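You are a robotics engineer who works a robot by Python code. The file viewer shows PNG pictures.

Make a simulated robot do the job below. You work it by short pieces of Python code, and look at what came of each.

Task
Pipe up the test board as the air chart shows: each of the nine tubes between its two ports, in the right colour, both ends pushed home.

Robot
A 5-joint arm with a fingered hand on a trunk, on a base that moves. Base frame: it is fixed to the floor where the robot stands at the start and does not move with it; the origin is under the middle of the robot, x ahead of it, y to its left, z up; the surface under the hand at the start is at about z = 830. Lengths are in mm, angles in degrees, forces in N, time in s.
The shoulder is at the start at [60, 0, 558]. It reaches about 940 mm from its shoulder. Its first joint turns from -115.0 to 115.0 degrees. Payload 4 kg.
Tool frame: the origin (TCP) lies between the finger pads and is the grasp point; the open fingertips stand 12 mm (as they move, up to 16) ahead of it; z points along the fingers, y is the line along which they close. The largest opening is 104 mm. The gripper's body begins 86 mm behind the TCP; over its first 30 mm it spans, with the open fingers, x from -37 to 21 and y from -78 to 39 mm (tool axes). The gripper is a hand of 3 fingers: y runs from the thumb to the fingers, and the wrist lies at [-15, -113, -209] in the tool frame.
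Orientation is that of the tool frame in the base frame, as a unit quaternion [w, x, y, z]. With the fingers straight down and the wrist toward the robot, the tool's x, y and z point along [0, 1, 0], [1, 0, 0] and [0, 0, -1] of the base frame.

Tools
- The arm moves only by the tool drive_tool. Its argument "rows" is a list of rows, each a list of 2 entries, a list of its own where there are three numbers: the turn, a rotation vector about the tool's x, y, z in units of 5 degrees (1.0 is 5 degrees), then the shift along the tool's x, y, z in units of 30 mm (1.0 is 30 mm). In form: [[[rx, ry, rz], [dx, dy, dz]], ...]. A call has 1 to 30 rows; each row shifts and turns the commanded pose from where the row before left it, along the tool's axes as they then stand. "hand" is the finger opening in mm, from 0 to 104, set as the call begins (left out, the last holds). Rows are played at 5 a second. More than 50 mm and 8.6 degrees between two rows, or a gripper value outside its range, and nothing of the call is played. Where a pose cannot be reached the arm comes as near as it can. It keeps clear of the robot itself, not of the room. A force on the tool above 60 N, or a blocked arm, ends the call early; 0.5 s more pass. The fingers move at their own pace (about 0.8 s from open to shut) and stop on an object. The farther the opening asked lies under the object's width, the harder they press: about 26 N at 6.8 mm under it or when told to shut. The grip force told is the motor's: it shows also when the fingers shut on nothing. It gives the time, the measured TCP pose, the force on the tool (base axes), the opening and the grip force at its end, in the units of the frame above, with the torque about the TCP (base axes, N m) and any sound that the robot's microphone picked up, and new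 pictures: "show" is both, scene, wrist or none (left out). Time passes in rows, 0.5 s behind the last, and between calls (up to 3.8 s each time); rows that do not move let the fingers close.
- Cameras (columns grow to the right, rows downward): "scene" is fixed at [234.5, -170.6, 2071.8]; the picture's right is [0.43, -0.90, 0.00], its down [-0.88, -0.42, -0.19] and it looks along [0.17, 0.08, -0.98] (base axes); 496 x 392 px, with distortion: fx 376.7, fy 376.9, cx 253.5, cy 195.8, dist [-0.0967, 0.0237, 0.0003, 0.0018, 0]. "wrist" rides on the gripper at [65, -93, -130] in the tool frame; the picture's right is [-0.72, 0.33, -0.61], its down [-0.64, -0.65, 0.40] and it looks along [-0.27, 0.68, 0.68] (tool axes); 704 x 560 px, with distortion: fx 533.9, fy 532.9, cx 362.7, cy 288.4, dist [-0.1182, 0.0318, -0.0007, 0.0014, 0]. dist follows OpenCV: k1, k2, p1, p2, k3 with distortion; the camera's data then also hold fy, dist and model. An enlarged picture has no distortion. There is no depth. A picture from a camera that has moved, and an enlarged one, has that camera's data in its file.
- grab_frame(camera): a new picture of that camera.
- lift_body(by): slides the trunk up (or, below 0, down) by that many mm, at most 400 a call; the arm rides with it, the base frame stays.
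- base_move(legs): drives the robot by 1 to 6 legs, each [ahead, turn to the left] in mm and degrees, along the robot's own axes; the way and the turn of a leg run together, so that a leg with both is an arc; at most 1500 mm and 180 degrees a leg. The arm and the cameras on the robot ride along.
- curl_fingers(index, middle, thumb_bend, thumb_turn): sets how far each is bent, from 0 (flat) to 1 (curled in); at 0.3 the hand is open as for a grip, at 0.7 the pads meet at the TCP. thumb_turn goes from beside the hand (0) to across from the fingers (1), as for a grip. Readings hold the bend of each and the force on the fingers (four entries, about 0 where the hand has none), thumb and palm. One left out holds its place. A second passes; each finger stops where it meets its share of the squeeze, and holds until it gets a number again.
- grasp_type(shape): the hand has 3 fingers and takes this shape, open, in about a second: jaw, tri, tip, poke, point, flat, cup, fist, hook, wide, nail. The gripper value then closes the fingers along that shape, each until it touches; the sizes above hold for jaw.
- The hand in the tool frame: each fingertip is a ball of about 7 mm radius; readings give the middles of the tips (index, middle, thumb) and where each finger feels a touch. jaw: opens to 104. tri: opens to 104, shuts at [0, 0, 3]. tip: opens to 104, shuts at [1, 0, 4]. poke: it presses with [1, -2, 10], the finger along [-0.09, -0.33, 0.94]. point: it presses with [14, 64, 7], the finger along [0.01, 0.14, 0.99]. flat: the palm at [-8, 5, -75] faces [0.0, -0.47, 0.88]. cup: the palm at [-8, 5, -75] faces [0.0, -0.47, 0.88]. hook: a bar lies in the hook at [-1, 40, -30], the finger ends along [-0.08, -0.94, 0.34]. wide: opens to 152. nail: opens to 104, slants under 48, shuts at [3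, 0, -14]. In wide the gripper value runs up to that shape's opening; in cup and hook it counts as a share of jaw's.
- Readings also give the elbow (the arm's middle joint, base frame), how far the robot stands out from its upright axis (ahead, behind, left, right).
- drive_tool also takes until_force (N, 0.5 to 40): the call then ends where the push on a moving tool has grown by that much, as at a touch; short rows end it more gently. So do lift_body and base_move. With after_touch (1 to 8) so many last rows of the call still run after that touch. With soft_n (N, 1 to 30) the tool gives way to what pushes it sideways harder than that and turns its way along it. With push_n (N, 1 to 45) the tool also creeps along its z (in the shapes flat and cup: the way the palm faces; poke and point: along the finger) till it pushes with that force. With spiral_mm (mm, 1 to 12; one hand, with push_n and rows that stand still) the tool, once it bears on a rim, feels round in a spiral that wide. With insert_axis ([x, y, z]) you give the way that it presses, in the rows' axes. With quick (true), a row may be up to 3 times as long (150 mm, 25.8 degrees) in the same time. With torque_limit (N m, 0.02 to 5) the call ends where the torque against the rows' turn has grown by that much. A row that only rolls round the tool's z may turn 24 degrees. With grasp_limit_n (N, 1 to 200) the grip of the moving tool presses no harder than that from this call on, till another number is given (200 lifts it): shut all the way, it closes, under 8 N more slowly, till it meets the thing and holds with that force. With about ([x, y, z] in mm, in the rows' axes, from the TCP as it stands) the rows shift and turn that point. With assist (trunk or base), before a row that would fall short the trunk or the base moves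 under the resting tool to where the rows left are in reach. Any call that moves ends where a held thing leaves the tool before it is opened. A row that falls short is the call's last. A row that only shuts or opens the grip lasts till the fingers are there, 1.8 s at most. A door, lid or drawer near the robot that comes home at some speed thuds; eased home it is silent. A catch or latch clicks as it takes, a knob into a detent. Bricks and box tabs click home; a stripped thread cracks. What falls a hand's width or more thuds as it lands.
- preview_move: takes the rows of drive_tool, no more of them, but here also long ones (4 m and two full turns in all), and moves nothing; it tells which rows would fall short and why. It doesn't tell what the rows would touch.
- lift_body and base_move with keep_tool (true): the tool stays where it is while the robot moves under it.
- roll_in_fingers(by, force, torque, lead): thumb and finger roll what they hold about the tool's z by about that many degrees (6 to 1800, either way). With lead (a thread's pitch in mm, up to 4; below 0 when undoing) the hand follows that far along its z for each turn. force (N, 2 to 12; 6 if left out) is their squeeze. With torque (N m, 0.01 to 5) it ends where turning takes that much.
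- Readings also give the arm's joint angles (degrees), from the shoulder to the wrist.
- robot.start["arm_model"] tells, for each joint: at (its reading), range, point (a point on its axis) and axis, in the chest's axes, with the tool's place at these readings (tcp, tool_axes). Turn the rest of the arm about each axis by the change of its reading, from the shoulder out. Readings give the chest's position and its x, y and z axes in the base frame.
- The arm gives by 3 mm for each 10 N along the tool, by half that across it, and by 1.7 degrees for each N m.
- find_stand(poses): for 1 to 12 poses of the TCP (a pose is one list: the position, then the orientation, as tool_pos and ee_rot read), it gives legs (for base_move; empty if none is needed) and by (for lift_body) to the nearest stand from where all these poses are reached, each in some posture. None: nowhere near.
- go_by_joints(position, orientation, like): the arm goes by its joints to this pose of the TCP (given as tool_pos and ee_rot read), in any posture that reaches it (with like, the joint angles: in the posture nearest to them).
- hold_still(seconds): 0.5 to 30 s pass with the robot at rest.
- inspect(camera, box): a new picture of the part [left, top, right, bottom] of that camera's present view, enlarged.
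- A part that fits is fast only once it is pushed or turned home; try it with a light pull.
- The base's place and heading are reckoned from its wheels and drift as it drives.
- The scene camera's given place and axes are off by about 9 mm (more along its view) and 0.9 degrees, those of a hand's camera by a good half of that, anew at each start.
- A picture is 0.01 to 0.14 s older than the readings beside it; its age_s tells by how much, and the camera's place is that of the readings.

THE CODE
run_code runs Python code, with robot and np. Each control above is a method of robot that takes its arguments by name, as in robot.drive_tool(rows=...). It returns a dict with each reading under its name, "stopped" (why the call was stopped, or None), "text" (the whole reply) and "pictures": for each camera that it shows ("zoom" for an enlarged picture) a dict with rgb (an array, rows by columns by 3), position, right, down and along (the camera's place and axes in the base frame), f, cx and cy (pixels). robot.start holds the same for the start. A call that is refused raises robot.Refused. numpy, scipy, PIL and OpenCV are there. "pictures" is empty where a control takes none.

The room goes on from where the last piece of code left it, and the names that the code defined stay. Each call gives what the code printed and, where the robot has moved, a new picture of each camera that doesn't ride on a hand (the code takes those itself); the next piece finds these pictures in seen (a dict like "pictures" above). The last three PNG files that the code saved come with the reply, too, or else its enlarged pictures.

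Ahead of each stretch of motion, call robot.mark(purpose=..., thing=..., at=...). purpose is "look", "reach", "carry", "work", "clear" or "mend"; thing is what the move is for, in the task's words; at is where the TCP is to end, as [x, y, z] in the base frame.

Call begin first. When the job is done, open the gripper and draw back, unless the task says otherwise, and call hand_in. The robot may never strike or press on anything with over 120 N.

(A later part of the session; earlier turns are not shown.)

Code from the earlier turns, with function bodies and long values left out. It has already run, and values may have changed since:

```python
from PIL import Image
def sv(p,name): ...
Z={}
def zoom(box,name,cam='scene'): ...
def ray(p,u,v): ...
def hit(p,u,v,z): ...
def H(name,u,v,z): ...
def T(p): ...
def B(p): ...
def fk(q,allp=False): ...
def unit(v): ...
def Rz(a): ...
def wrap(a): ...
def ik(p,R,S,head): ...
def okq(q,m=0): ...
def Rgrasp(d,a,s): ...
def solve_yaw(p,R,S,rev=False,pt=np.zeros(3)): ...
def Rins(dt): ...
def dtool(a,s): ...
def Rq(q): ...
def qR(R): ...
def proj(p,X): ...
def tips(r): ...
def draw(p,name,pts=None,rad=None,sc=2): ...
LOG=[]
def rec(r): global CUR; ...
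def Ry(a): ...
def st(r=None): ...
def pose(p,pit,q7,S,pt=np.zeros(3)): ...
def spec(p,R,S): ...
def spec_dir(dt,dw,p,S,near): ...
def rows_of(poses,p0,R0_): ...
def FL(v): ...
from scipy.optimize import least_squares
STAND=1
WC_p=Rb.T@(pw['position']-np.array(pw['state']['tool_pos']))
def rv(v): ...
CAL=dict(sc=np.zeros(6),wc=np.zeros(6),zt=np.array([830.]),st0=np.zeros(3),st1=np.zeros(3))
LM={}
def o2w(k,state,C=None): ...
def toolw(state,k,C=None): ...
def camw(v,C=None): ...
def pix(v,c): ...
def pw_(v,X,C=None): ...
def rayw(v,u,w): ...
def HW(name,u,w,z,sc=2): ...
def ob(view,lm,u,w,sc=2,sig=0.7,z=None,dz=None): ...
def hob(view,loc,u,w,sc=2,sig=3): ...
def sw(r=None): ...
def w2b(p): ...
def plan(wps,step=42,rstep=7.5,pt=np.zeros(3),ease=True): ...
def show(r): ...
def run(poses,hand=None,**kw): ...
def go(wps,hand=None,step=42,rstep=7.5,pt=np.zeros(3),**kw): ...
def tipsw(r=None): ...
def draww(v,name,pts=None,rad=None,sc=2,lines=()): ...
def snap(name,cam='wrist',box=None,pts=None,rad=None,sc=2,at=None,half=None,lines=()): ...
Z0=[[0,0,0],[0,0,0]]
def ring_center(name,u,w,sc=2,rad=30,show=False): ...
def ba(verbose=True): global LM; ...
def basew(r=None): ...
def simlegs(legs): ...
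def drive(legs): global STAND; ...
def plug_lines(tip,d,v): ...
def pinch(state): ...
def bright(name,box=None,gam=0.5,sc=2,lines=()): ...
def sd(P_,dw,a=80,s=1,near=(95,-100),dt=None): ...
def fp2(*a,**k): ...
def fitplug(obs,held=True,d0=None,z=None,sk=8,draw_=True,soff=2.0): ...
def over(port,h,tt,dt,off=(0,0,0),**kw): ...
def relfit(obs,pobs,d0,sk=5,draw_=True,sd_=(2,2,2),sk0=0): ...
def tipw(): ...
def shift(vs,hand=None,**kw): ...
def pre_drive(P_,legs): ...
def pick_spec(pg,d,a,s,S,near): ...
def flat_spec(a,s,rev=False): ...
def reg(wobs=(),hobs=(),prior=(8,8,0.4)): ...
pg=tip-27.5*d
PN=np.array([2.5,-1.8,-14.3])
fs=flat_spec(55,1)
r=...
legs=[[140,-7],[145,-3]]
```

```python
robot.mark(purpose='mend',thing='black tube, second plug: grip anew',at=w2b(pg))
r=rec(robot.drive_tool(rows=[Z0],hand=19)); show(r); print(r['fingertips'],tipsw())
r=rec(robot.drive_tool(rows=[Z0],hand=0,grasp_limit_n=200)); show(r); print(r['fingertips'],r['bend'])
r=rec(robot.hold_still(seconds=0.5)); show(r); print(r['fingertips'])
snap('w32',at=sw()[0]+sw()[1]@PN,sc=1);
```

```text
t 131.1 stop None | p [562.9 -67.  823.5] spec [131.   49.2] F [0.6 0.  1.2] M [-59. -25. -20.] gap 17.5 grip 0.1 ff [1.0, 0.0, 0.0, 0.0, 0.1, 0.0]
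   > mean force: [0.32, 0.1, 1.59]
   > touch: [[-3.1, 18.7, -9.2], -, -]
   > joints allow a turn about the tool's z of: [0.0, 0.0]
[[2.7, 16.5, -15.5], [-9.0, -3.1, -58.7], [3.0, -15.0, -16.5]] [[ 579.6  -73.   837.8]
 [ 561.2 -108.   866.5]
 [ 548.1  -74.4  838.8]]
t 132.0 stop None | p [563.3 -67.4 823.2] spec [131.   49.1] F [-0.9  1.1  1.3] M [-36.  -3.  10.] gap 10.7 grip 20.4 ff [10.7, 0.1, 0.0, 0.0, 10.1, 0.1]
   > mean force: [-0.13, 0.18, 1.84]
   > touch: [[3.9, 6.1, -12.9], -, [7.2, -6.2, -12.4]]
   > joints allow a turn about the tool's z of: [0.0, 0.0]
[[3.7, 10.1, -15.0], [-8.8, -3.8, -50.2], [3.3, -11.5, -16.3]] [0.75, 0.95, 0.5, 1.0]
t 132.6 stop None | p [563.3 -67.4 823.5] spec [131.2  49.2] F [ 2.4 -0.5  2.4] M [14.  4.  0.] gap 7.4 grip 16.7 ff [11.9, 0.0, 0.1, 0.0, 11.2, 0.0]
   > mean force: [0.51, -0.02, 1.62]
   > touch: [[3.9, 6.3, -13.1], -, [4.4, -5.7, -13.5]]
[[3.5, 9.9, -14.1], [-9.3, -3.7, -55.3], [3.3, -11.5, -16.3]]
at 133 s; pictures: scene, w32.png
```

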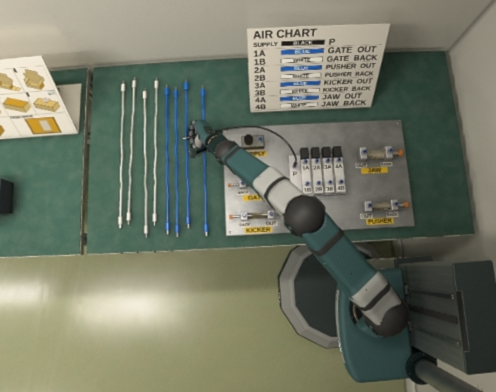

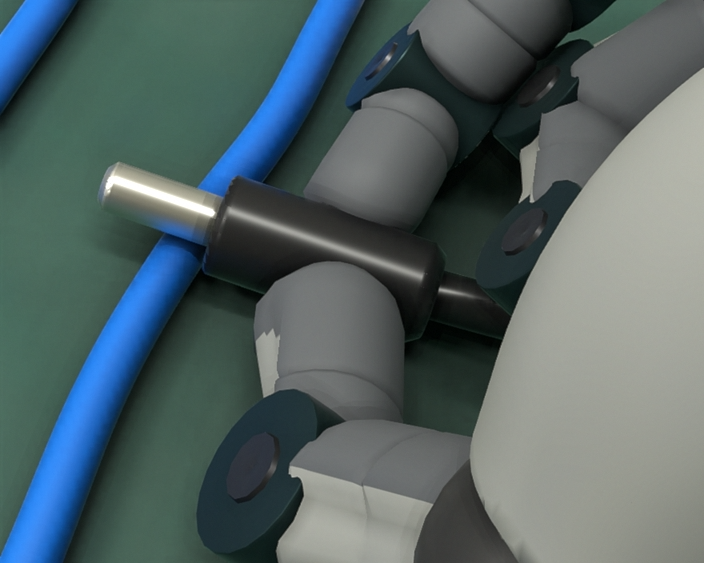

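```python
for i in range(3):
    r=rec(robot.hold_still(seconds=0.5)); print(r['clock'],r['finger_gap'],r['grip_force'],r['finger forces'],r['fingertips'],r.get('touch'))
for l in LOG:
    if l['grip_force']>1 and l['clock']<41: print(l['clock'],l['finger_gap'],l['grip_force'],l['finger forces'],l['fingertips'])
```

```text
133.1 7.1 26.0 [21.1, 0.0, 0.0, 0.0, 19.9, 0.0] [[3.5, 9.9, -14.1], [-8.3, -2.4, -57.4], [3.3, -11.5, -16.3]] [[4.2, 5.5, -11.5], None, [5.2, -5.6, -12.0]]
133.6 6.0 26.4 [21.2, 0.0, 0.0, 0.0, 20.6, 0.1] [[3.1, 10.6, -14.0], [-9.2, -2.1, -59.5], [3.3, -11.5, -16.3]] [[3.0, 5.7, -10.7], None, [4.6, -5.9, -12.1]]
134.1 6.0 25.7 [21.6, 0.0, 0.0, 0.0, 21.2, 0.1] [[4.4, 10.0, -14.5], [-9.2, -2.1, -59.5], [3.3, -11.5, -16.3]] [[4.3, 5.6, -11.1], None, [4.9, -6.1, -11.9]]
32.3 5.3 26.8 [21.4, 0.0, 0.0, 0.0, 22.5, 0.1] [[3.8, 7.8, -14.2], [-8.9, -3.3, -50.6], [2.5, -11.8, -15.6]]
34.7 3.7 26.0 [21.8, 0.0, 0.0, 0.0, 21.5, 0.0] [[3.4, 7.6, -13.2], [-9.0, -3.8, -59.3], [1.8, -12.7, -14.7]]
36.8 3.7 26.4 [22.1, 0.2, 0.0, 0.1, 21.5, 0.0] [[3.4, 7.6, -13.2], [-9.0, -3.8, -59.3], [1.8, -12.7, -14.7]]
40.0 3.0 26.0 [24.1, 0.0, 0.0, 0.0, 22.6, 0.0] [[3.6, 7.1, -14.1], [-9.0, -3.8, -59.3], [2.0, -12.2, -14.9]]
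at 134 s; pictures: scene
```

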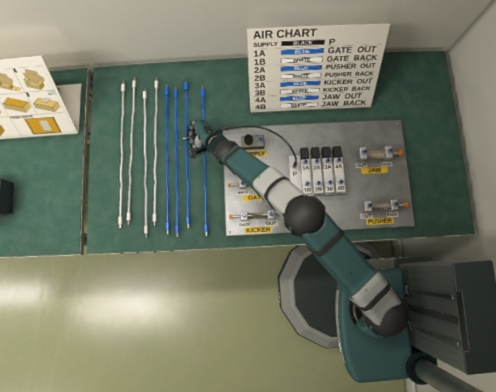

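```python
robot.mark(purpose='carry',thing='black tube, second plug to SUPPLY',at=w2b(LM['S']+[0,0,10]))
p,R,S,hd=sw(); g=p+R@PN
r=go([(g+[0,-2,25],*fs),(g+[-8,-60,100],150,50),([530,-270,1010],180,52)],pt=PN,step=35,rstep=7); print(r['fingertips'])
def drive(legs,**kw):
    global STAND
    print('plan',simlegs(legs)); old=o2w(STAND,CUR)
    r=rec(robot.base_move(legs=legs,**kw)); STAND+=1
    c=T(r['chest position']); c[2]=0; d=old[0]@c+old[1]-c
    CAL['st%d'%STAND]=np.array([d[0],d[1],CAL['st%d'%(STAND-1)][2]]); show(r); print(basew()); return r
if r['finger forces'][0]>15: r=drive([[140,-7],[145,-3]],keep_tool=True)
g=sw()[0]+sw()[1]@PN
snap('w33',sc=1); snap('s33','scene',box=[150,60,350,215]);
```

```text
t 136.8 stop None | p [ 518.1 -267.1 1000.3] spec [179.9  52.6] F [ 0.2 -0.6  0.4] M [ 39. -33. -10.] gap 4.5 grip 11.8 ff [19.1, 0.1, 0.1, 0.1, 18.0, 0.1]
   > touch: [[3.2, 5.4, -12.2], -, [2.6, -6.0, -12.5]]
   > joints allow a turn about the tool's z of: [0.0, 0.0]
[[2.6, 9.1, -13.9], [-9.2, -2.1, -59.5], [2.9, -11.7, -14.1]]
plan (array([   8.3, -367.9]), np.float64(80.31500471761366), array([  18.4, -308.7]), np.float64(156.03973402251407))
t 137.2 stop None | p [ 518.  -267.1 1000.2] spec [179.9  52.6] F [-0.  -0.1  0.4] M [-18. -13.  20.] gap 5.2 grip 11.7 ff [11.2, 0.1, 0.0, 0.0, 10.6, 0.0]
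   > touch: [[3.5, 5.4, -12.4], -, [2.1, -5.5, -13.2]]
   > cut short: leg 1
(array([ -20.2, -651. ]), np.float64(90.31500471761366))
at 138 s; pictures: scene, w33.png, s33.png
```

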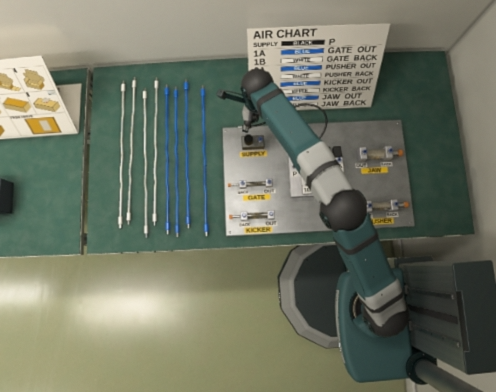

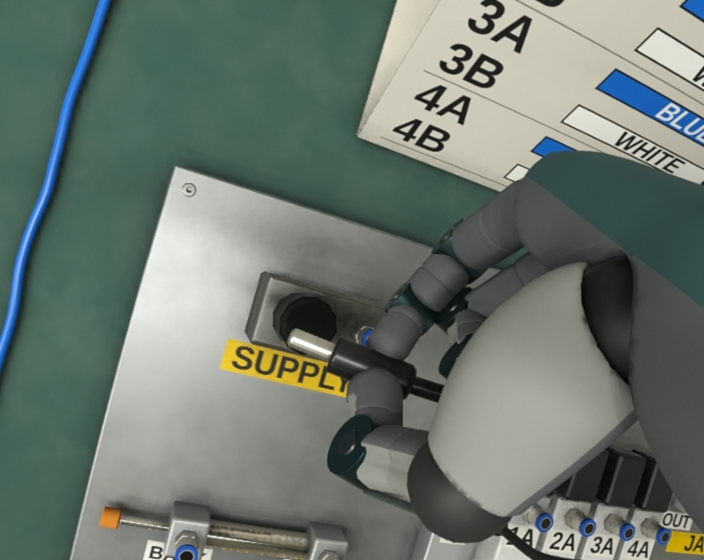

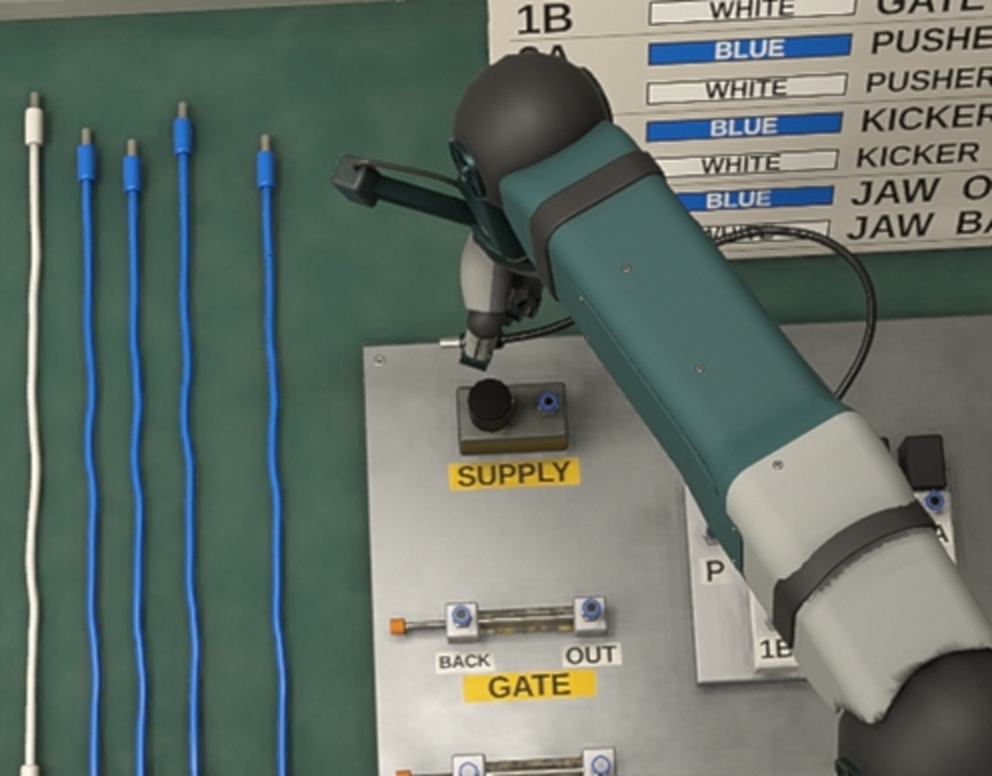

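```python
print(CUR['text'])
for l in LOG:
    if l['clock']>119: print(l['clock'],l['finger_gap'],l['grip_force'],l['bend'],l['finger forces'][0],l.get('touch'))
```

```text
clock: 137.2
tool_pos: [579.2, 38.7, 1000.2]
ee_rot: [-0.215, 0.64, 0.7, -0.233]
wrist_force: [0.0, -0.1, 0.4]
ft_torque: [-0.01, -0.02, 0.02]
finger_gap: 5.2
grip_force: 11.7
shape: nail
bend: [0.75, 1.0, 0.5, 1.0]
finger forces: [11.2, 0.1, 0.0, 0.0, 10.6, 0.0]
fingertips: [[2.6, 9.1, -13.9], [-9.2, -2.1, -59.5], [2.2, -11.6, -14.9]]
touch: [[3.5, 5.4, -12.4], -, [2.1, -5.5, -13.2]]
joint angles: [62.6, 49.3, 0.0, 52.5, 0.0, 78.0, 52.8]
elbow: [426.9, -273.2, 1271.1]
trunk travel left (down, up): [-591.0, 399.0]
robot x, y, heading: [305.9, -563.2, 120.3]
stands out: [460.0, 286.0, 326.0, 623.0]
chest position: [306.0, -563.3, 1077.1]
chest axes: [[-0.5061, 0.8625, -0.0001], [-0.8625, -0.5061, 0.0002], [0.0001, 0.0001, 1.0]]
cut short: leg 1
120.3 12.2 0.0 [0.74, 0.93, 0.5, 1.0] 0.2 None
121.1 9.3 21.5 [0.74, 0.95, 0.5, 1.0] 20.2 [[4.2, 5.5, -8.6], None, [4.8, -5.8, -10.2]]
122.4 7.8 11.8 [0.74, 1.0, 0.5, 1.0] 9.4 [[3.9, 5.9, -11.3], None, [3.1, -4.9, -11.6]]
122.7 7.8 11.6 [0.74, 1.0, 0.5, 1.0] 9.5 [[3.1, 5.9, -10.8], None, [3.4, -5.2, -11.0]]
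123.4 7.7 5.2 [0.74, 1.0, 0.5, 1.0] 4.6 [[1.9, 5.9, -12.3], None, [3.3, -5.6, -12.0]]
124.2 7.2 11.9 [0.74, 1.0, 0.5, 1.0] 9.5 [[3.2, 6.1, -10.6], None, [3.8, -4.8, -11.0]]
125.1 7.1 11.5 [0.74, 1.0, 0.5, 1.0] 9.6 [[4.7, 6.4, -10.3], None, [3.6, -6.2, -11.2]]
126.2 22.3 0.0 [0.71, 0.96, 0.5, 1.0] 0.1 None
127.5 16.0 0.0 [0.72, 0.93, 0.5, 1.0] 0.4 [None, None, [-1.8, -15.2, -7.4]]
128.5 12.5 5.6 [0.74, 0.97, 0.5, 1.0] 1.2 [[1.7, 8.8, -14.9], None, [4.8, -5.0, -13.5]]
129.7 8.5 11.7 [0.74, 1.0, 0.5, 1.0] 17.3 [[4.0, 8.2, -12.9], None, [5.4, -3.7, -12.6]]
131.1 17.5 0.1 [0.73, 1.0, 0.5, 1.0] 1.0 [[-3.1, 18.7, -9.2], None, None]
132.0 10.7 20.4 [0.75, 0.95, 0.5, 1.0] 10.7 [[3.9, 6.1, -12.9], None, [7.2, -6.2, -12.4]]
132.6 7.4 16.7 [0.75, 0.98, 0.5, 1.0] 11.9 [[3.9, 6.3, -13.1], None, [4.4, -5.7, -13.5]]
133.1 7.1 26.0 [0.75, 1.0, 0.5, 1.0] 21.1 [[4.2, 5.5, -11.5], None, [5.2, -5.6, -12.0]]
133.6 6.0 26.4 [0.75, 1.0, 0.5, 1.0] 21.2 [[3.0, 5.7, -10.7], None, [4.6, -5.9, -12.1]]
134.1 6.0 25.7 [0.75, 1.0, 0.5, 1.0] 21.6 [[4.3, 5.6, -11.1], None, [4.9, -6.1, -11.9]]
136.8 4.5 11.8 [0.75, 1.0, 0.5, 1.0] 19.1 [[3.2, 5.4, -12.2], None, [2.6, -6.0, -12.5]]
137.2 5.2 11.7 [0.75, 1.0, 0.5, 1.0] 11.2 [[3.5, 5.4, -12.4], None, [2.1, -5.5, -13.2]]
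at 138 s; pictures: none, as the robot has not moved
```

```python
def handpath(legs,P_):
    c,h=basew(); rel=Rz(-h)@(np.array(P_)-np.r_[c,0]); out=[]
    for d,a in legs:
        for i in range(40):
            h+=a/80; c=c+d/40*np.array([np.cos(np.radians(h)),np.sin(np.radians(h))]); h+=a/80
            if i%20==19: out.append(np.r_[c,0]+Rz(h)@rel)
    return np.array(out)
for legs in ([[190,3],[130,-27]],[[220,0],[100,-22]]):
    print(simlegs(legs)); hp=handpath(legs,g); print(hp,np.linalg.norm(hp-LM['P']-[0,0,26],axis=1))
```

```text
(array([  -3.4, -334.4]), np.float64(66.31500471761275), array([  20.7, -279.4]), np.float64(167.26298635015394))
[[ 513.5 -158.8 1012.7]
 [ 498.7  -50.  1012.7]
 [ 584.1 -119.2 1012.7]
 [ 650.9 -206.3 1012.7]] [290.9 387.6 349.9 320.2]
(array([  -3. , -333.4]), np.float64(68.3150047176132), array([  19.2, -277.6]), np.float64(164.896384858774))
[[ 524.9 -157.9 1012.7]
 [ 524.3  -47.9 1012.7]
 [ 591.9 -109.4 1012.7]
 [ 646.5 -182.6 1012.7]] [294.8 394.5 361.5 333.4]
at 138 s; pictures: none, as the robot has not moved
```

```python
r=drive([[185,5],[135,-29]])
p,R,S,hd=sw(); g=p+R@PN; print(g)
snap('w34p',at=g,sc=1); snap('w34',sc=1)
```

```text
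plan (array([  -8. , -334.5]), np.float64(66.31500471761389), array([  16.1, -279.5]), np.float64(162.74174429157688))
t 144.7 stop None | p [ 643.6 -212.2  999.3] spec [179.9  52.7] F [-0.2  0.  -0.7] M [-12.  41. -20.] gap 3.0 grip 12.0 ff [9.5, 0.1, 0.1, 0.1, 9.5, 0.1]
   > touch: [[1.4, 4.6, -8.5], -, [0.4, -6.9, -8.0]]
(array([  -7.7, -339.1]), np.float64(65.73709558554556))
[ 650.2 -216.1 1011.8]
at 145 s; pictures: scene, w34p.png, w34.png
```

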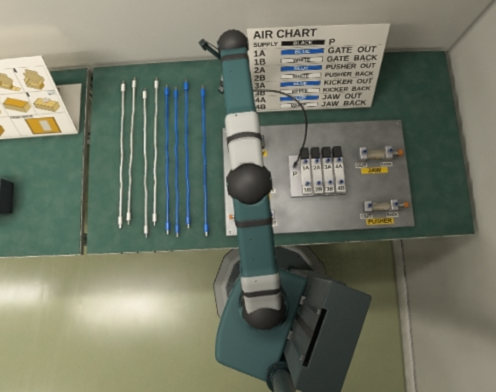

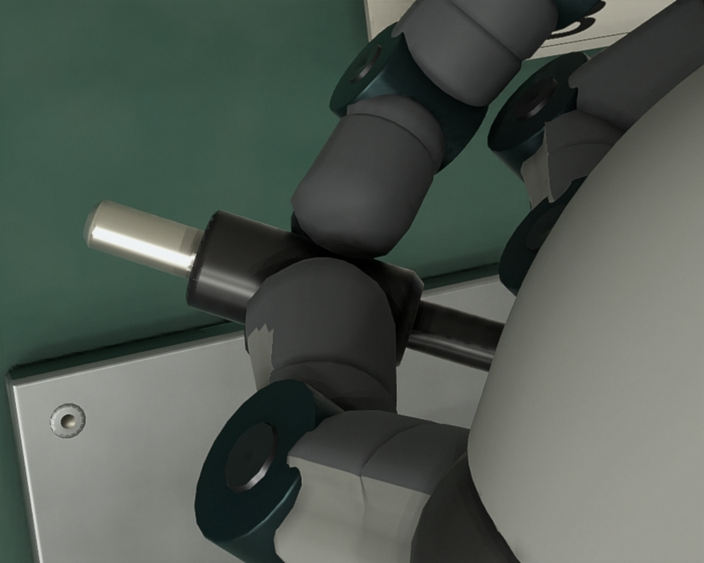

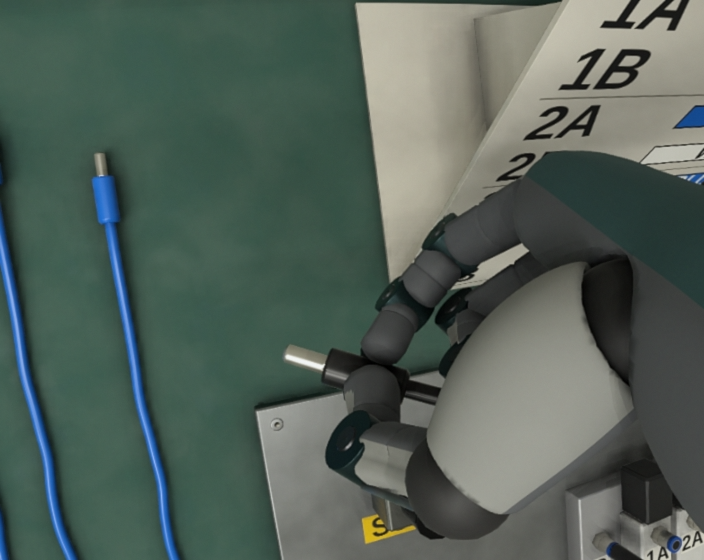

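```python
reg([('w34','fb4',100,154,1),('w34p','scr1',68,420,1)][:1]+[('w34','scr1',277,424,1),('w34','brd1',256,407,1)])
tt,dt=fitplug([('w34p',0,92,223,1),('w34p',14,204,258,1),('w34p',40,408,320,1)],sk=3,draw_=False)
Sp=LM['S']; wf=sd(Sp+[0,0,35],[0,0,-1],dt=dt,near=(118,-65)); print(wf)
r=go([(Sp+[45,45,95],150,-8),(Sp+[5,5,60],wf[1]+4,wf[2]+8),wf],pt=tt,step=35,rstep=8)
p,R,S,hd=sw(); g=p+R@PN
snap('w35p',at=g+[0,0,-32],half=165,sc=1); snap('s35p','scene',at=g,half=30);
```

```text
reg: hand moved by [-3.2  4.2  0. ] dth 0.24 res [-0.5  0.1  0.1 -0.8  0.4  0.7]
fit cost 1.6 tip [ 655.  -185.8  994. ] d [ 38.  82. -42.] tilt from down 65.2 az 65.3 scene off [0. 0.] scale 0.999
  in tool: tip [25.5 -2.7  8.7] a 55.7 skew -2.8 pinch from tip 29.9
(array([ 525.1, -308. ,  929.8]), np.float64(114.89537285662703), np.float64(-65.39038014696692))
t 151.5 stop None | p [ 530.2 -312.2  957.1] spec [114.8 -65.4] F [ 0.8 -0.3 -0.9] M [ -9.   5. -20.] gap 2.2 grip 11.9 ff [9.0, 0.0, 0.1, 0.1, 8.9, 0.0]
   > touch: [[-0.3, 4.9, -8.1], -, [-0.4, -6.1, -7.7]]
   > joints allow a turn about the tool's z of: [0.0, 0.0]
at 152 s; pictures: scene, w35p.png, s35p.png
```

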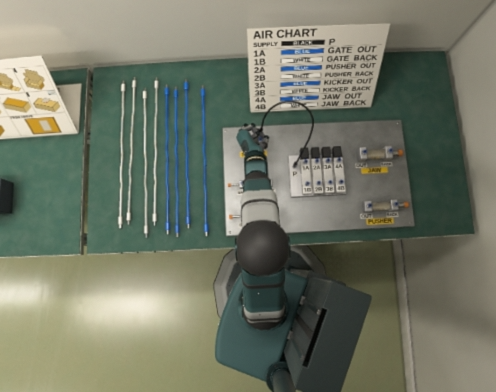

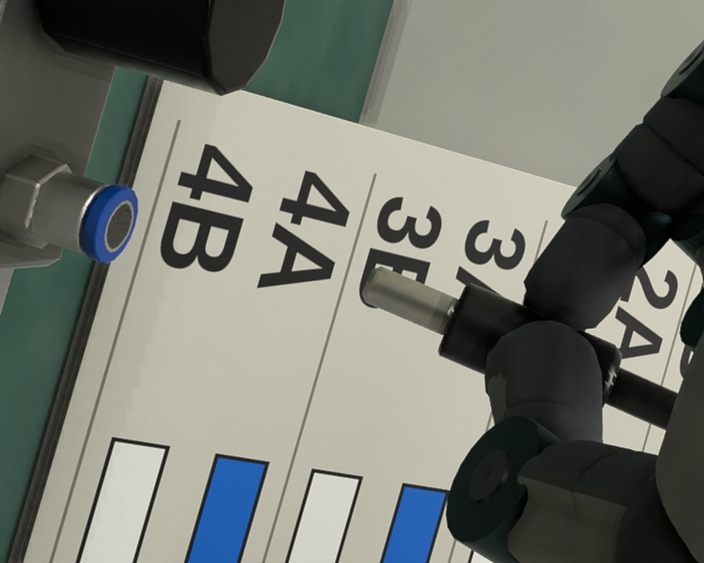

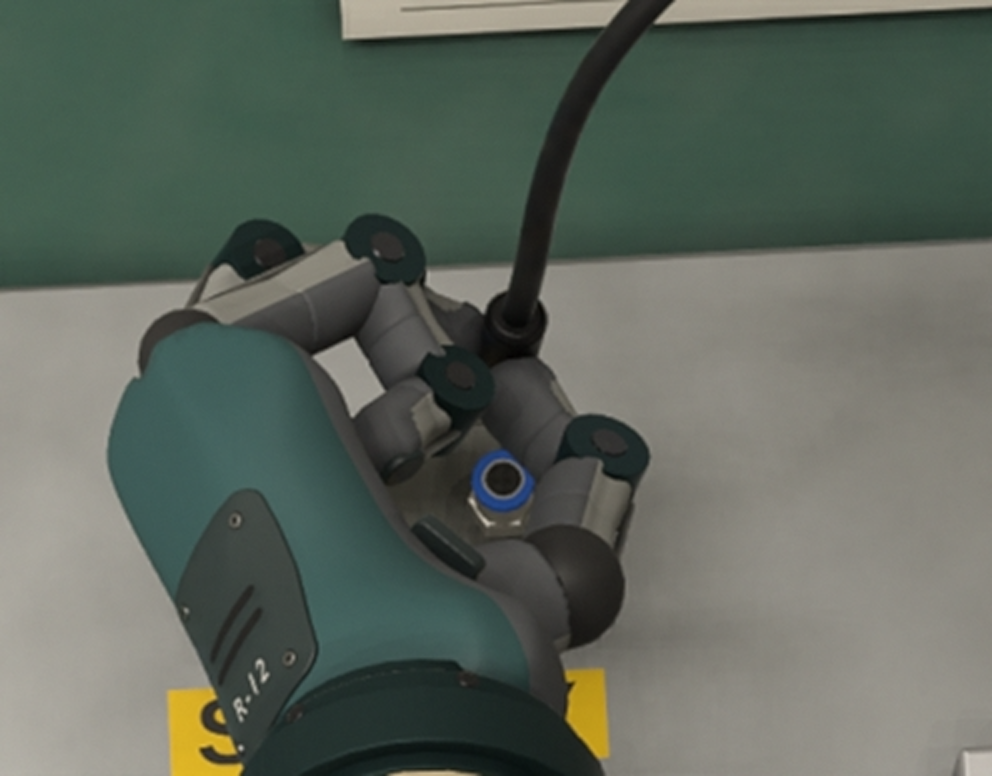

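```python
def tri(o1,o2):
    A=np.zeros((3,3)); b=np.zeros(3)
    for vn,u,w,sc in (o1,o2):
        o,d=rayw(Z[vn],(u+0.5)/sc-0.5,(w+0.5)/sc-0.5); M=np.eye(3)-np.outer(d,d); A+=M; b+=M@o
    X=np.linalg.solve(A,b); o,d=rayw(Z[o1[0]],(o1[1]+0.5)/o1[3]-0.5,(o1[2]+0.5)/o1[3]-0.5); return o+d*((X-o)@d),np.linalg.norm(np.cross(X-o,d))*2
X,e=tri(('s35p',504,478,2),('w35p',119,227,1)); print(X,e,LM['S']); LM['S']=X
tt,dt,dl=relfit([('w35p',0,370,283,1),('w35p',14,459,319,1),('w35p',40,604,380,1),('s35p',40,517,319,2)],[('w35p','S',119,227,1)],dt,sk=4,sk0=-2)
```

```text
[ 527.5 -308.6  887.6] 0.8015134727139832 [ 525.1 -308.   894.8]
fit cost 4.2 tip-port [-10.7   4.7  45.6] sd [2.7 0.5 0.8] d [-34.  15. -93.] tilt 21.5 hand shift [ 1.4  0.6 -0.6] scale 0.999
  in tool: tip [28.1 -5.9 -0.2] a 76.1 skew -10.0 pinch from tip 30.0
at 152 s; pictures: w35pf.png, s35pf.png
```

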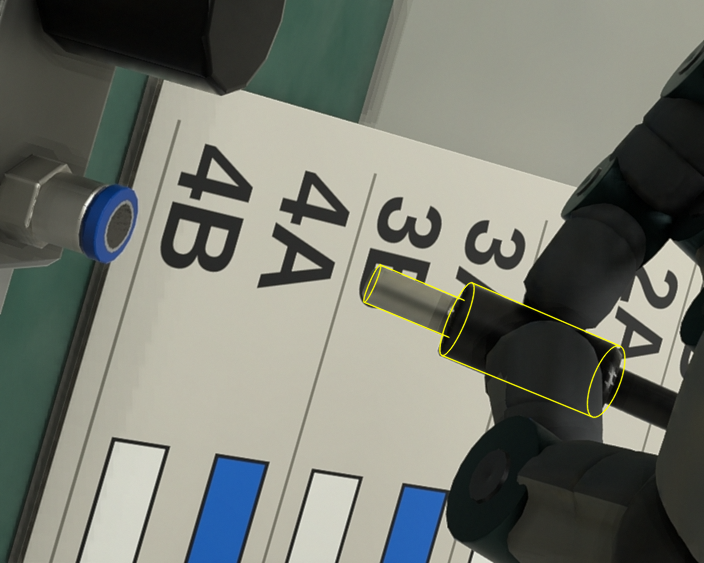

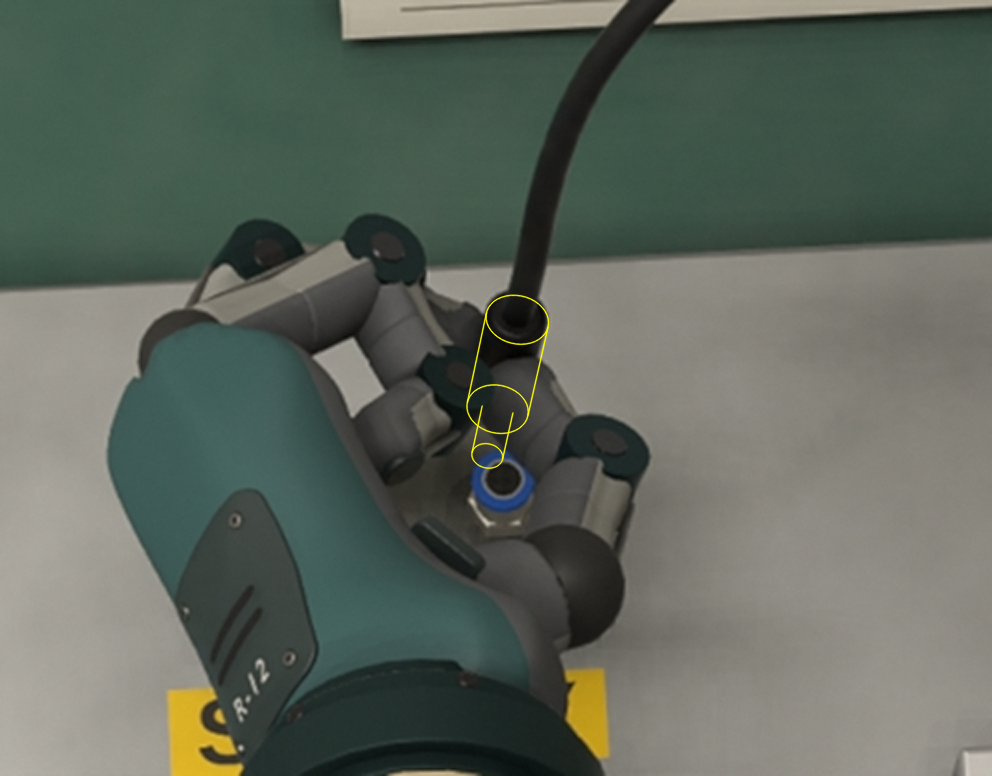

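```python
def crop(name,box,k=5,gam=0.5,out='crop'):
    im=Image.open(name+'.png').crop(box); im=im.resize((im.width*k,im.height*k),Image.LANCZOS); Image.fromarray((255*(np.asarray(im)/255.)**gam).astype(np.uint8)).save(out+'.png')
crop('s35p',(420,280,590,520),4)
snap('w35q',at=g+[-4,2,-12],half=75,sc=None); bright('w35q',sc=1)
```

```text
at 152 s; pictures: crop.png, w35qb.png
```

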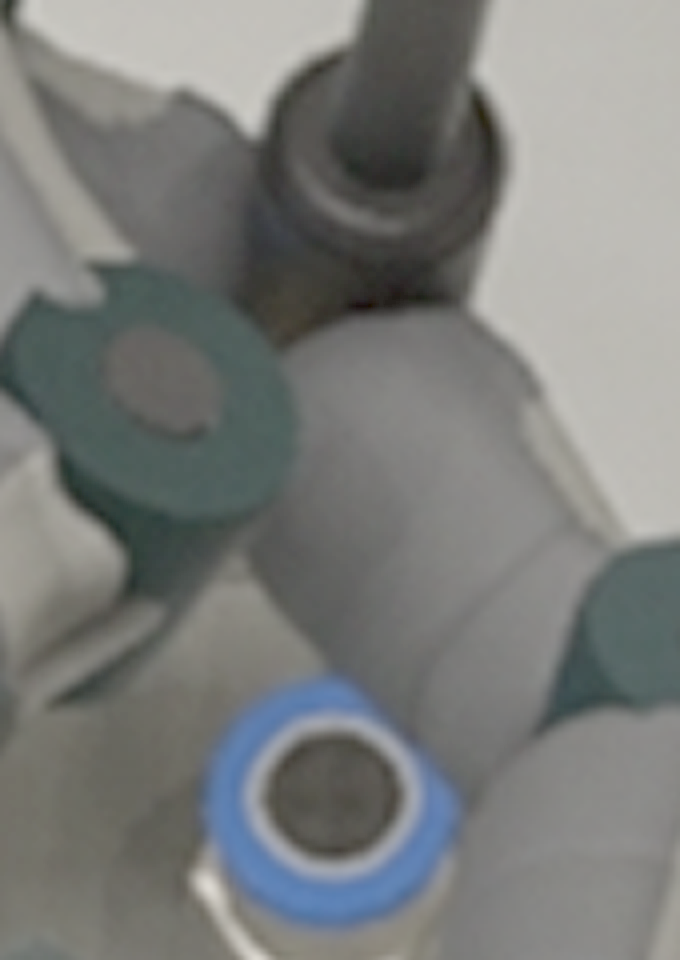

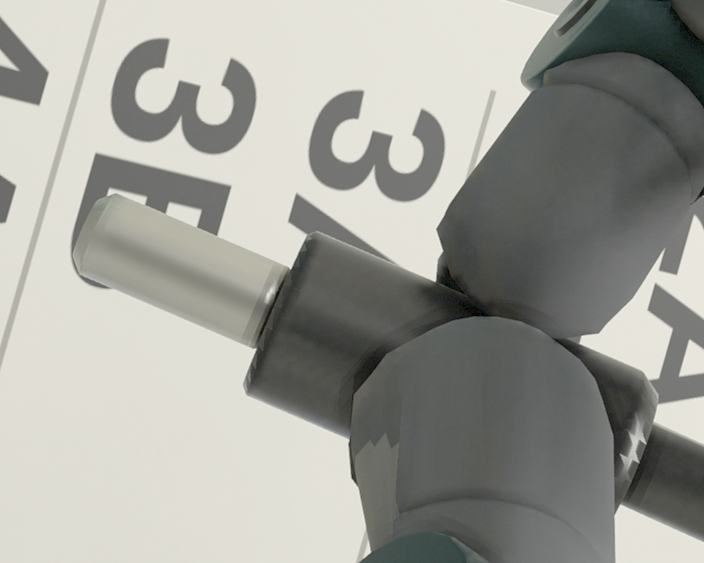

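```python
def relfit(obs,pobs,d0,sk=5,draw_=True,sd_=(2,2,2),sk0=0,face=None,pw=1.5):
    """held plug + small shift of the whole hand; face=(s, degrees by which the tip points at the wrist camera there, sigma)"""
    v0=Z[obs[0][0]]; p,R=toolw(v0['state'],v0['stand']); g=p+R@pinch(v0['state']); d0=R@unit(d0); x0=np.r_[g+27*d0,d0,0,0,0,1]; oc=p+R@(WC_p+CAL['wc'][:3])
    def f(x):
        tip,d,dl=x[:3],unit(x[3:6]),x[6:9]; e=[[(np.linalg.norm(x[3:6])-1)*10,(x[9]-1)/0.015],dl/np.array(sd_)]
        for vn,s_,u,w,sc in obs:
            v=Z[vn]; q=np.array([(u+0.5)/sc-0.5,(w+0.5)/sc-0.5]); sg=2.0/sc; t0=tip+(dl if v['cam']=='scene' else 0)
            if s_ is None:
                a,b=pw_(v,[t0,t0-40*d]); t=unit(b-a); e.append([(t[0]*(q-a)[1]-t[1]*(q-a)[0])/sg])
            else: e.append((pw_(v,t0-s_*x[9]*d)[0]-q)/sg)
        for vn,l,u,w,sc in pobs: e.append((pw_(Z[vn],LM[l]-dl)[0]-[(u+0.5)/sc-0.5,(w+0.5)/sc-0.5])/(1.5/sc if l==pobs[0][1] else 4/sc))
        r=g-tip; e.append((r-d*(r@d))/pw); e.append([(np.degrees(d@R[:,1])-sk0)/sk])
        if face: e.append([(np.degrees(np.arcsin(d@unit(oc-tip+face[0]*d)))-face[1])/face[2]])
        return np.concatenate(e)
    s=least_squares(f,x0); tip,d,dl=s.x[:3],unit(s.x[3:6]),s.x[6:9]; dt=R.T@d; tt=R.T@(tip-p)
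    cov=np.linalg.pinv(s.jac.T@s.jac); A=np.zeros((3,10)); A[:,:3]=np.eye(3); A[:,6:9]=np.eye(3)
    print('fit cost %.1f'%s.cost,'tip-port',(tip+dl-LM[pobs[0][1]]) if pobs else tip+dl,'sd',np.sqrt(np.diag(A@cov@A.T)),'d',np.round(d*100),'tilt %.1f'%np.degrees(np.arccos(-d[2])),'hand shift',dl,'scale %.3f'%s.x[9])
    r=g-tip; print('  in tool: tip',tt,'a %.1f'%np.degrees(np.arctan2(dt[0],dt[2])),'skew %.1f'%np.degrees(np.arcsin(dt[1])),'pinch from tip %.1f'%((tip-g)@d),'axis-pinch',R.T@(d*(r@d)-r),'face %.1f'%np.degrees(np.arcsin(d@unit(oc-tip+14*d))))
    if draw_:
        for vn in dict.fromkeys((o[0],o[4]) for o in obs): draww(Z[vn[0]],vn[0]+'f',sc=vn[1],lines=plug_lines(tip+(dl if Z[vn[0]]['cam']=='scene' else 0),d,Z[vn[0]]))
    return tt,dt,dl
tt,dt,dl=relfit([('w35p',0,370,283,1),('w35p',14,456,318,1),('w35p',40,607,381,1),('s35p',40,516,319,2)],[('w35p','S',119,227,1)],dt,sk=6,sk0=-2,face=(14,0,2),draw_=False)
p,R,S,hd=sw(); w=over('S',0,tt,dt); pp,RR=pose(w[0]-[0,0,17],w[1],w[2],S,tt); print(w,'camera when home',pp+RR@WC_p)
```

```text
fit cost 2.2 tip-port [-2.9  3.6 43.5] sd [1.4 0.4 0.6] d [-14.  11. -98.] tilt 10.4 hand shift [ 2.1  0.5 -0.9] scale 0.999
  in tool: tip [26.4 -1.8  5.7] a 66.0 skew -3.6 pinch from tip 30.0 axis-pinch [-0.6  0.7  1.5] face 0.8
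(array([ 527.5, -308.6,  887.6]), np.float64(106.62933384759671), np.float64(-72.16095530014273)) camera when home [ 359.6 -286.1  884.7]
at 152 s; pictures: none, as the robot has not moved
```

```python
def shiftstand(dl):
    CAL['st%d'%STAND][:2]+=dl[:2]
shiftstand(dl); DZ=dl[2]
w=sd(LM['S']+[0,0,5-DZ],[-0.05,0.03,-1],dt=dt,near=(110,-70))
r=go([(w[0]+[0,0,14],w[1],w[2]),w],pt=tt,step=15)
p,R,S,hd=sw(); g=p+R@PN
snap('w36p',at=g+[0,0,-20],half=110,sc=None); bright('w36p',sc=1,gam=0.7); snap('s36p','scene',at=g,half=30);
```

```text
t 153.3 stop None | p [ 531.6 -312.7  919.4] spec [109.7 -70.5] F [-0.4  0.   0.4] M [-35.  19.  10.] gap 2.2 grip 11.7 ff [9.1, 0.0, 0.0, 0.0, 8.9, 0.1]
   > touch: [[0.6, 5.3, -7.8], -, [-0.3, -6.5, -8.3]]
   > joints allow a turn about the tool's z of: [0.0, 0.0]
at 154 s; pictures: scene, w36pb.png, s36p.png
```

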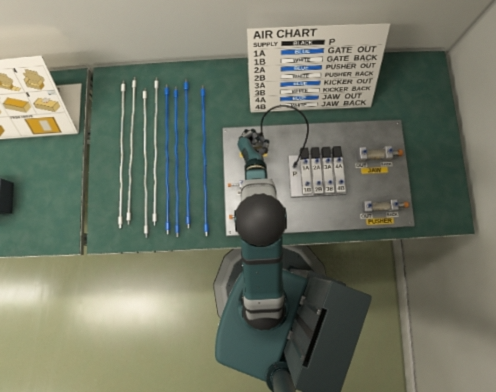

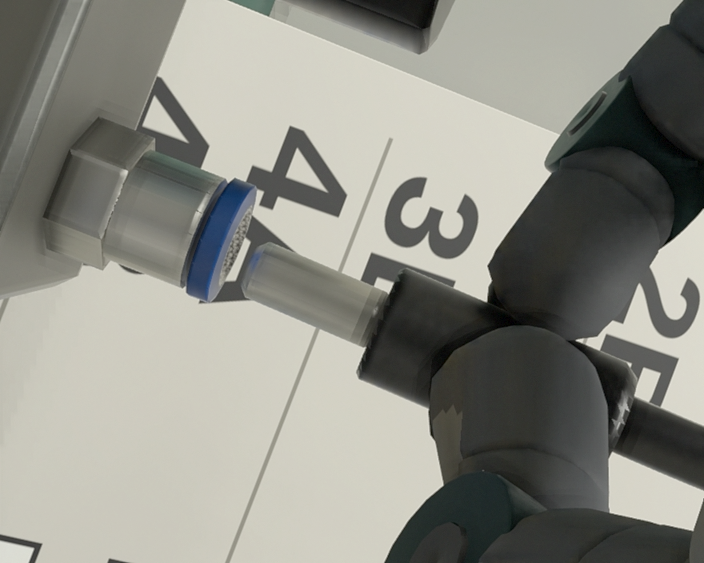

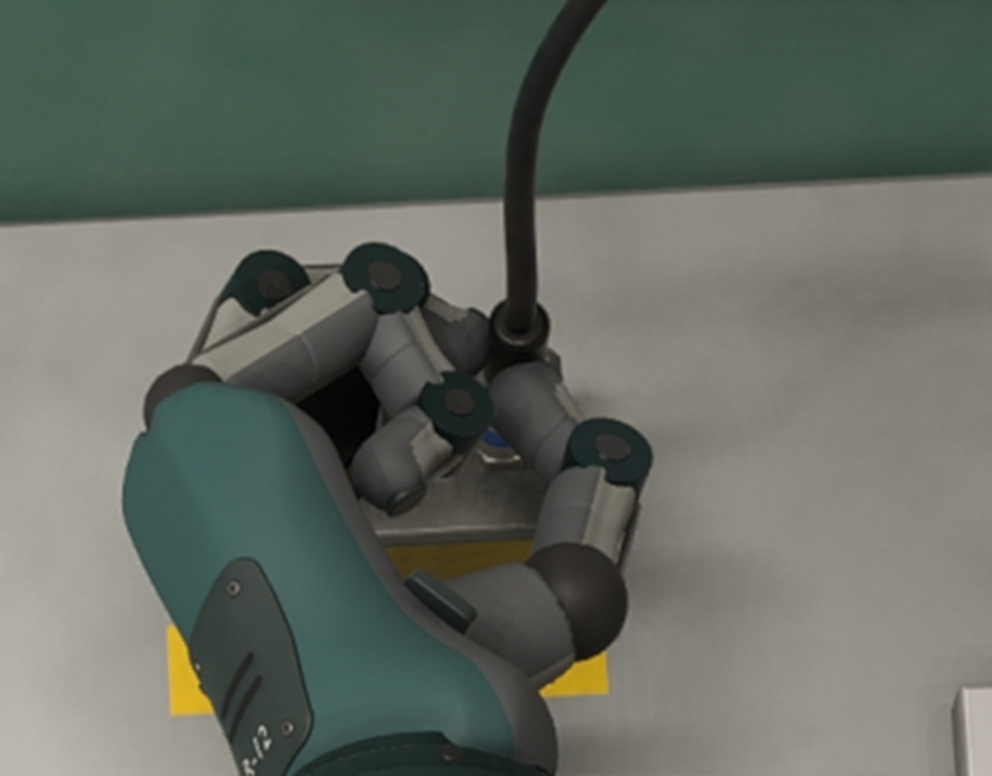

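```python
tt,dt,dl=relfit([('w36p',0,257,269,1),('w36p',14,383,326,1),('w36p',40,614,419,1),('s36p',40,519,328,2)],[('w36p','S',236,245,1)],dt,sk=4,sk0=-3,face=(14,0,2),draw_=False)
e=tipw()+dl-LM['S']; t0=tipw()
robot.mark(purpose='work',thing='push black tube home in SUPPLY',at=w2b(sw()[0]-[0,0,20]))
r=shift([[-e[0],-e[1],0],[-e[0],-e[1],-0.5]]+[[-e[0],-e[1],-0.5-1.4*i] for i in range(1,9)],until_force=4); print(tipw()-t0)
snap('w37p',at=g+[0,0,-25],half=110,sc=None); bright('w37p',sc=1,gam=0.7)
```

```text
fit cost 5.8 tip-port [ 0.3 -1.6  2.9] sd [1.3 0.3 0.3] d [  -5.    3. -100.] tilt 3.4 hand shift [ 1.8 -1.6 -3. ] scale 0.990
  in tool: tip [26.1 -1.9  5.7] a 66.1 skew -3.5 pinch from tip 29.3 axis-pinch [-0.8  0.5  1.9] face 0.9
t 155.5 stop stopped in row 7: the held thing left the tool; the commanded pose is now the measured one | p [ 533.  -311.4  915.5] spec [109.5 -70.4] F [ 0.8 -0.3  0.3] M [ 27.   8. -20.] gap 0.1 grip 17.3 ff [0.0, 0.0, 0.0, 0.0, 0.0, 0.0]
   > joints allow a turn about the tool's z of: [0.0, 0.0]
   > stopped in row 7: the held thing left the tool; the commanded pose is now the measured one
[ 1.4  1.3 -3.9]
at 156 s; pictures: scene, w37pb.png
```

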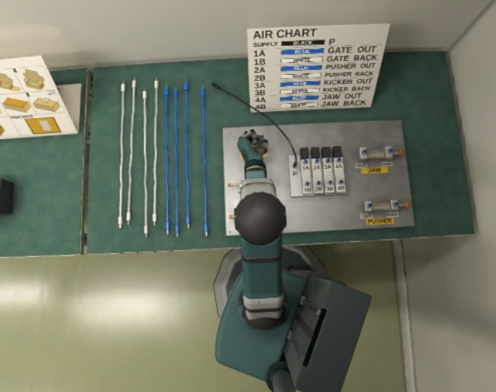

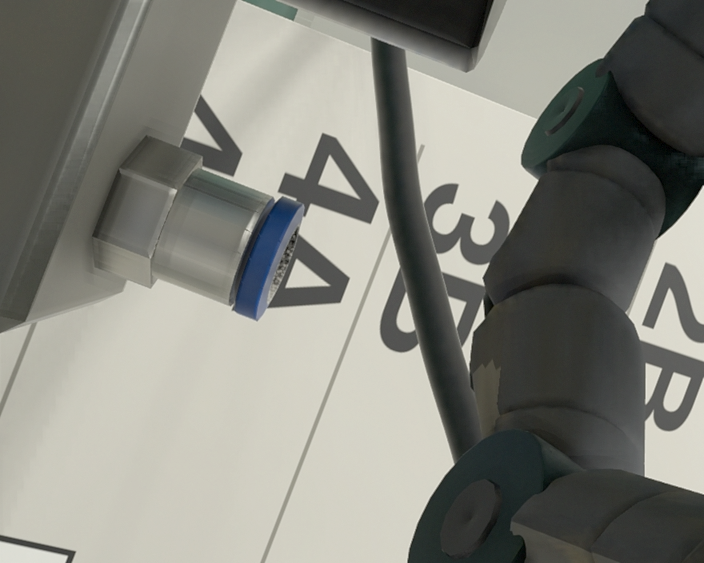

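```python
snap('s38','scene',box=[170,60,340,195]); snap('s38p','scene',at=np.array([750,-180,840.]),half=30);
```

```text
at 156 s; pictures: s38.png, s38p.png
```

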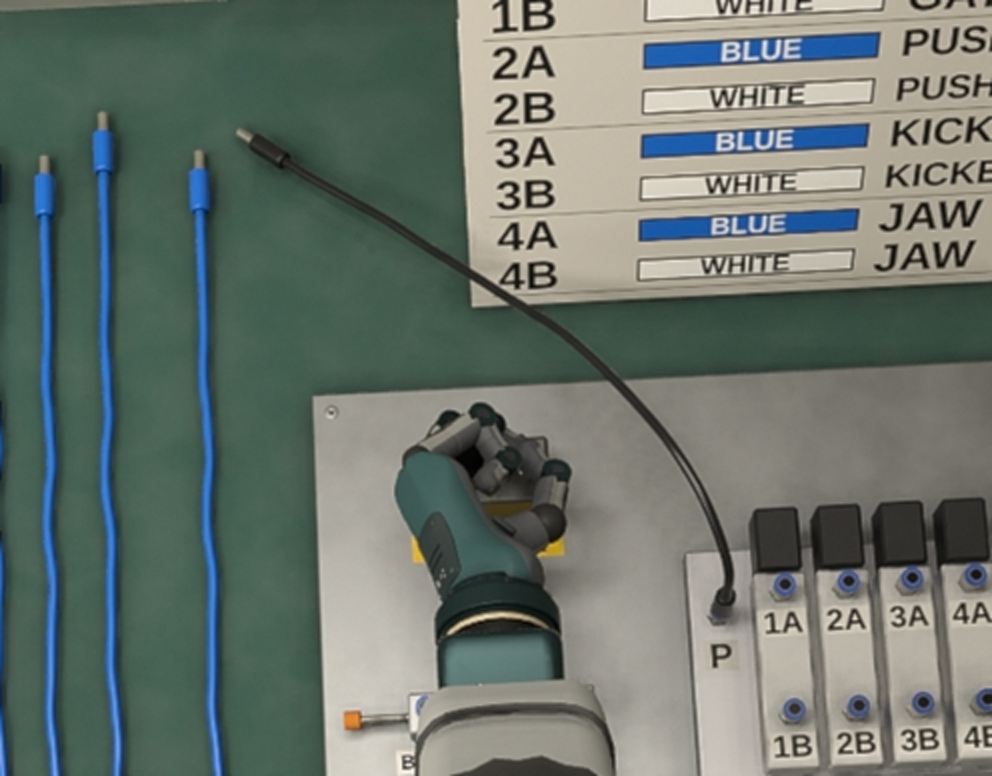

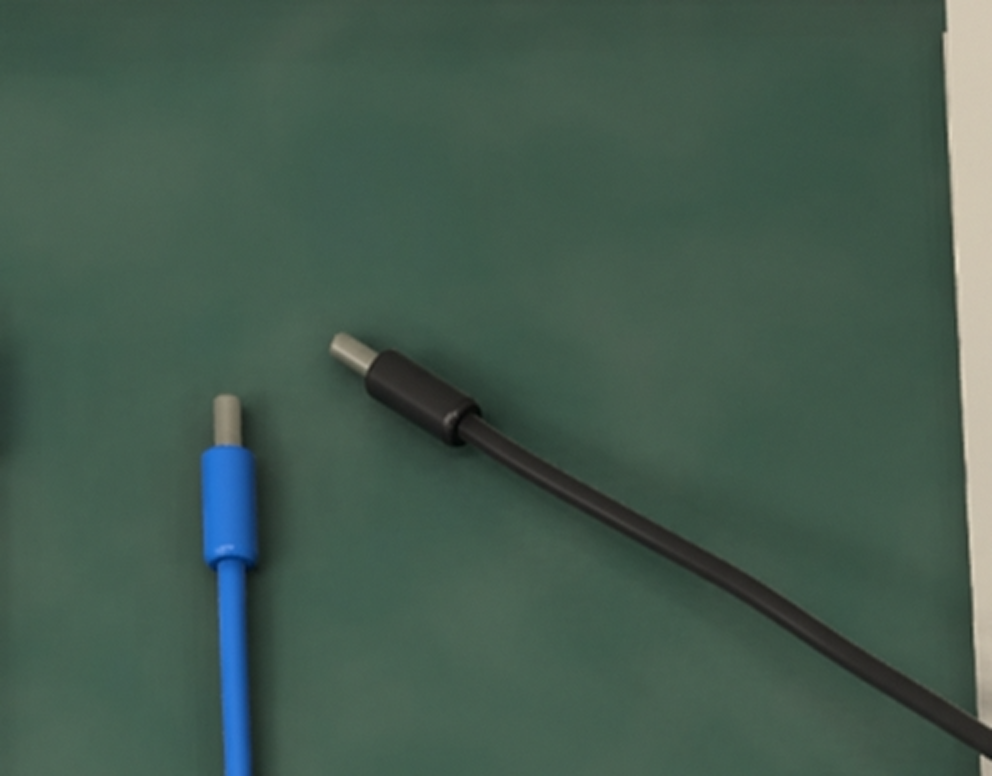

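```python
def fitlying(obs,ztip=None,d0=(0,1,0),soff=0.01,stilt=15):
    o=obs[0]; d0=unit(d0); x0=np.r_[HW(o[0],o[2],o[3],838,o[4])+d0*o[1],d0,0,0,0]
    def f(x):
        tip,d=x[:3],unit(x[3:6]); e=[[(np.linalg.norm(x[3:6])-1)*10,np.degrees(d[2])/stilt],x[6:9]/soff]
        for vn,s_,u,w,sc in obs:
            v=Z[vn]; q=np.array([(u+0.5)/sc-0.5,(w+0.5)/sc-0.5]); e.append((pw_(v,tip-s_*0.99*d+(x[6:9] if v['cam']=='wrist' else 0))[0]-q)/(2.0/sc))
        if ztip is not None: e.append([(min(tip[2]-3,(tip-14*d)[2]-6,(tip-40*d)[2]-6)-ztip)/0.5])
        return np.concatenate(e)
    s=least_squares(f,x0); tip,d=s.x[:3],unit(s.x[3:6]); print('cost %.1f'%s.cost,'tip',tip,'az %.1f'%np.degrees(np.arctan2(d[1],d[0])),'elev %.1f'%np.degrees(np.arcsin(d[2])),'centre',tip-27*d,'woff',s.x[6:9]); return tip,d
ZT0=831.
fitlying([('s38p',0,227,398,2),('s38p',14,228,450,2),('s38p',40,231,560,2)],ZT0,(1,0,0))
tip,d=fitlying([('s38p',0,337,343,2),('s38p',14,379,368,2),('s38p',40,464,423,2)],ZT0,(0.6,0.8,0))
pg=tip-27*d; p,R,S,hd=sw(); g=p+R@PN
for a in (45,50,55,60): pp,RR=pose(pg,*flat_spec(a,1),S,PN); dd=RR@dtool(a,1); print(a,'az',np.degrees(np.arctan2(dd[1],dd[0])),ik(pp,RR,S,hd)[0])
robot.mark(purpose='mend',thing='black tube, second plug: pick up again',at=w2b(pg))
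fs=flat_spec(55,1)
r=go([(g+[-5,0,35],112,-65),([560,-250,1030],122,-10),([700,-175,960],130,42),(pg+[-4,-4,55],*fs)],pt=PN,hand=24,step=42,rstep=8)
snap('w39',at=pg,sc=1,half=150); snap('s39','scene',at=pg+[0,0,25],half=30,pts=tipsw(),rad=7);
```

```text
cost 1.6 tip [ 754.6 -117.4  836.6] az -0.0 elev -1.7 centre [ 727.6 -117.4  837.4] woff [0. 0. 0.]
cost 1.4 tip [ 767.7 -142.   834. ] az 48.3 elev -13.5 centre [ 750.3 -161.6  840.3] woff [-0.  0.  0.]
45 az 53.626776225337935 [ 59.2  59.   82.6 -17.2  59. ]
50 az 56.345705244527245 [ 59.2  58.6  80.7 -11.5  54.4]
55 az 59.55707327209563 [59.1 58.5 78.4 -6.  49.3]
60 az 63.31741589694224 [59.1 58.7 75.8 -0.7 43.8]
t 160.3 stop None | p [ 749.7 -160.   881.7] spec [130.8  49.4] F [-0.2 -0.5 -0.2] M [-14.  -4.   0.] gap 24.0 grip 0.1 ff [0.1, 0.0, 0.0, 0.1, 0.0, 0.1]
   > joints allow a turn about the tool's z of: [0.0, 0.0]
at 160 s; pictures: scene, w39.png, s39.png
```

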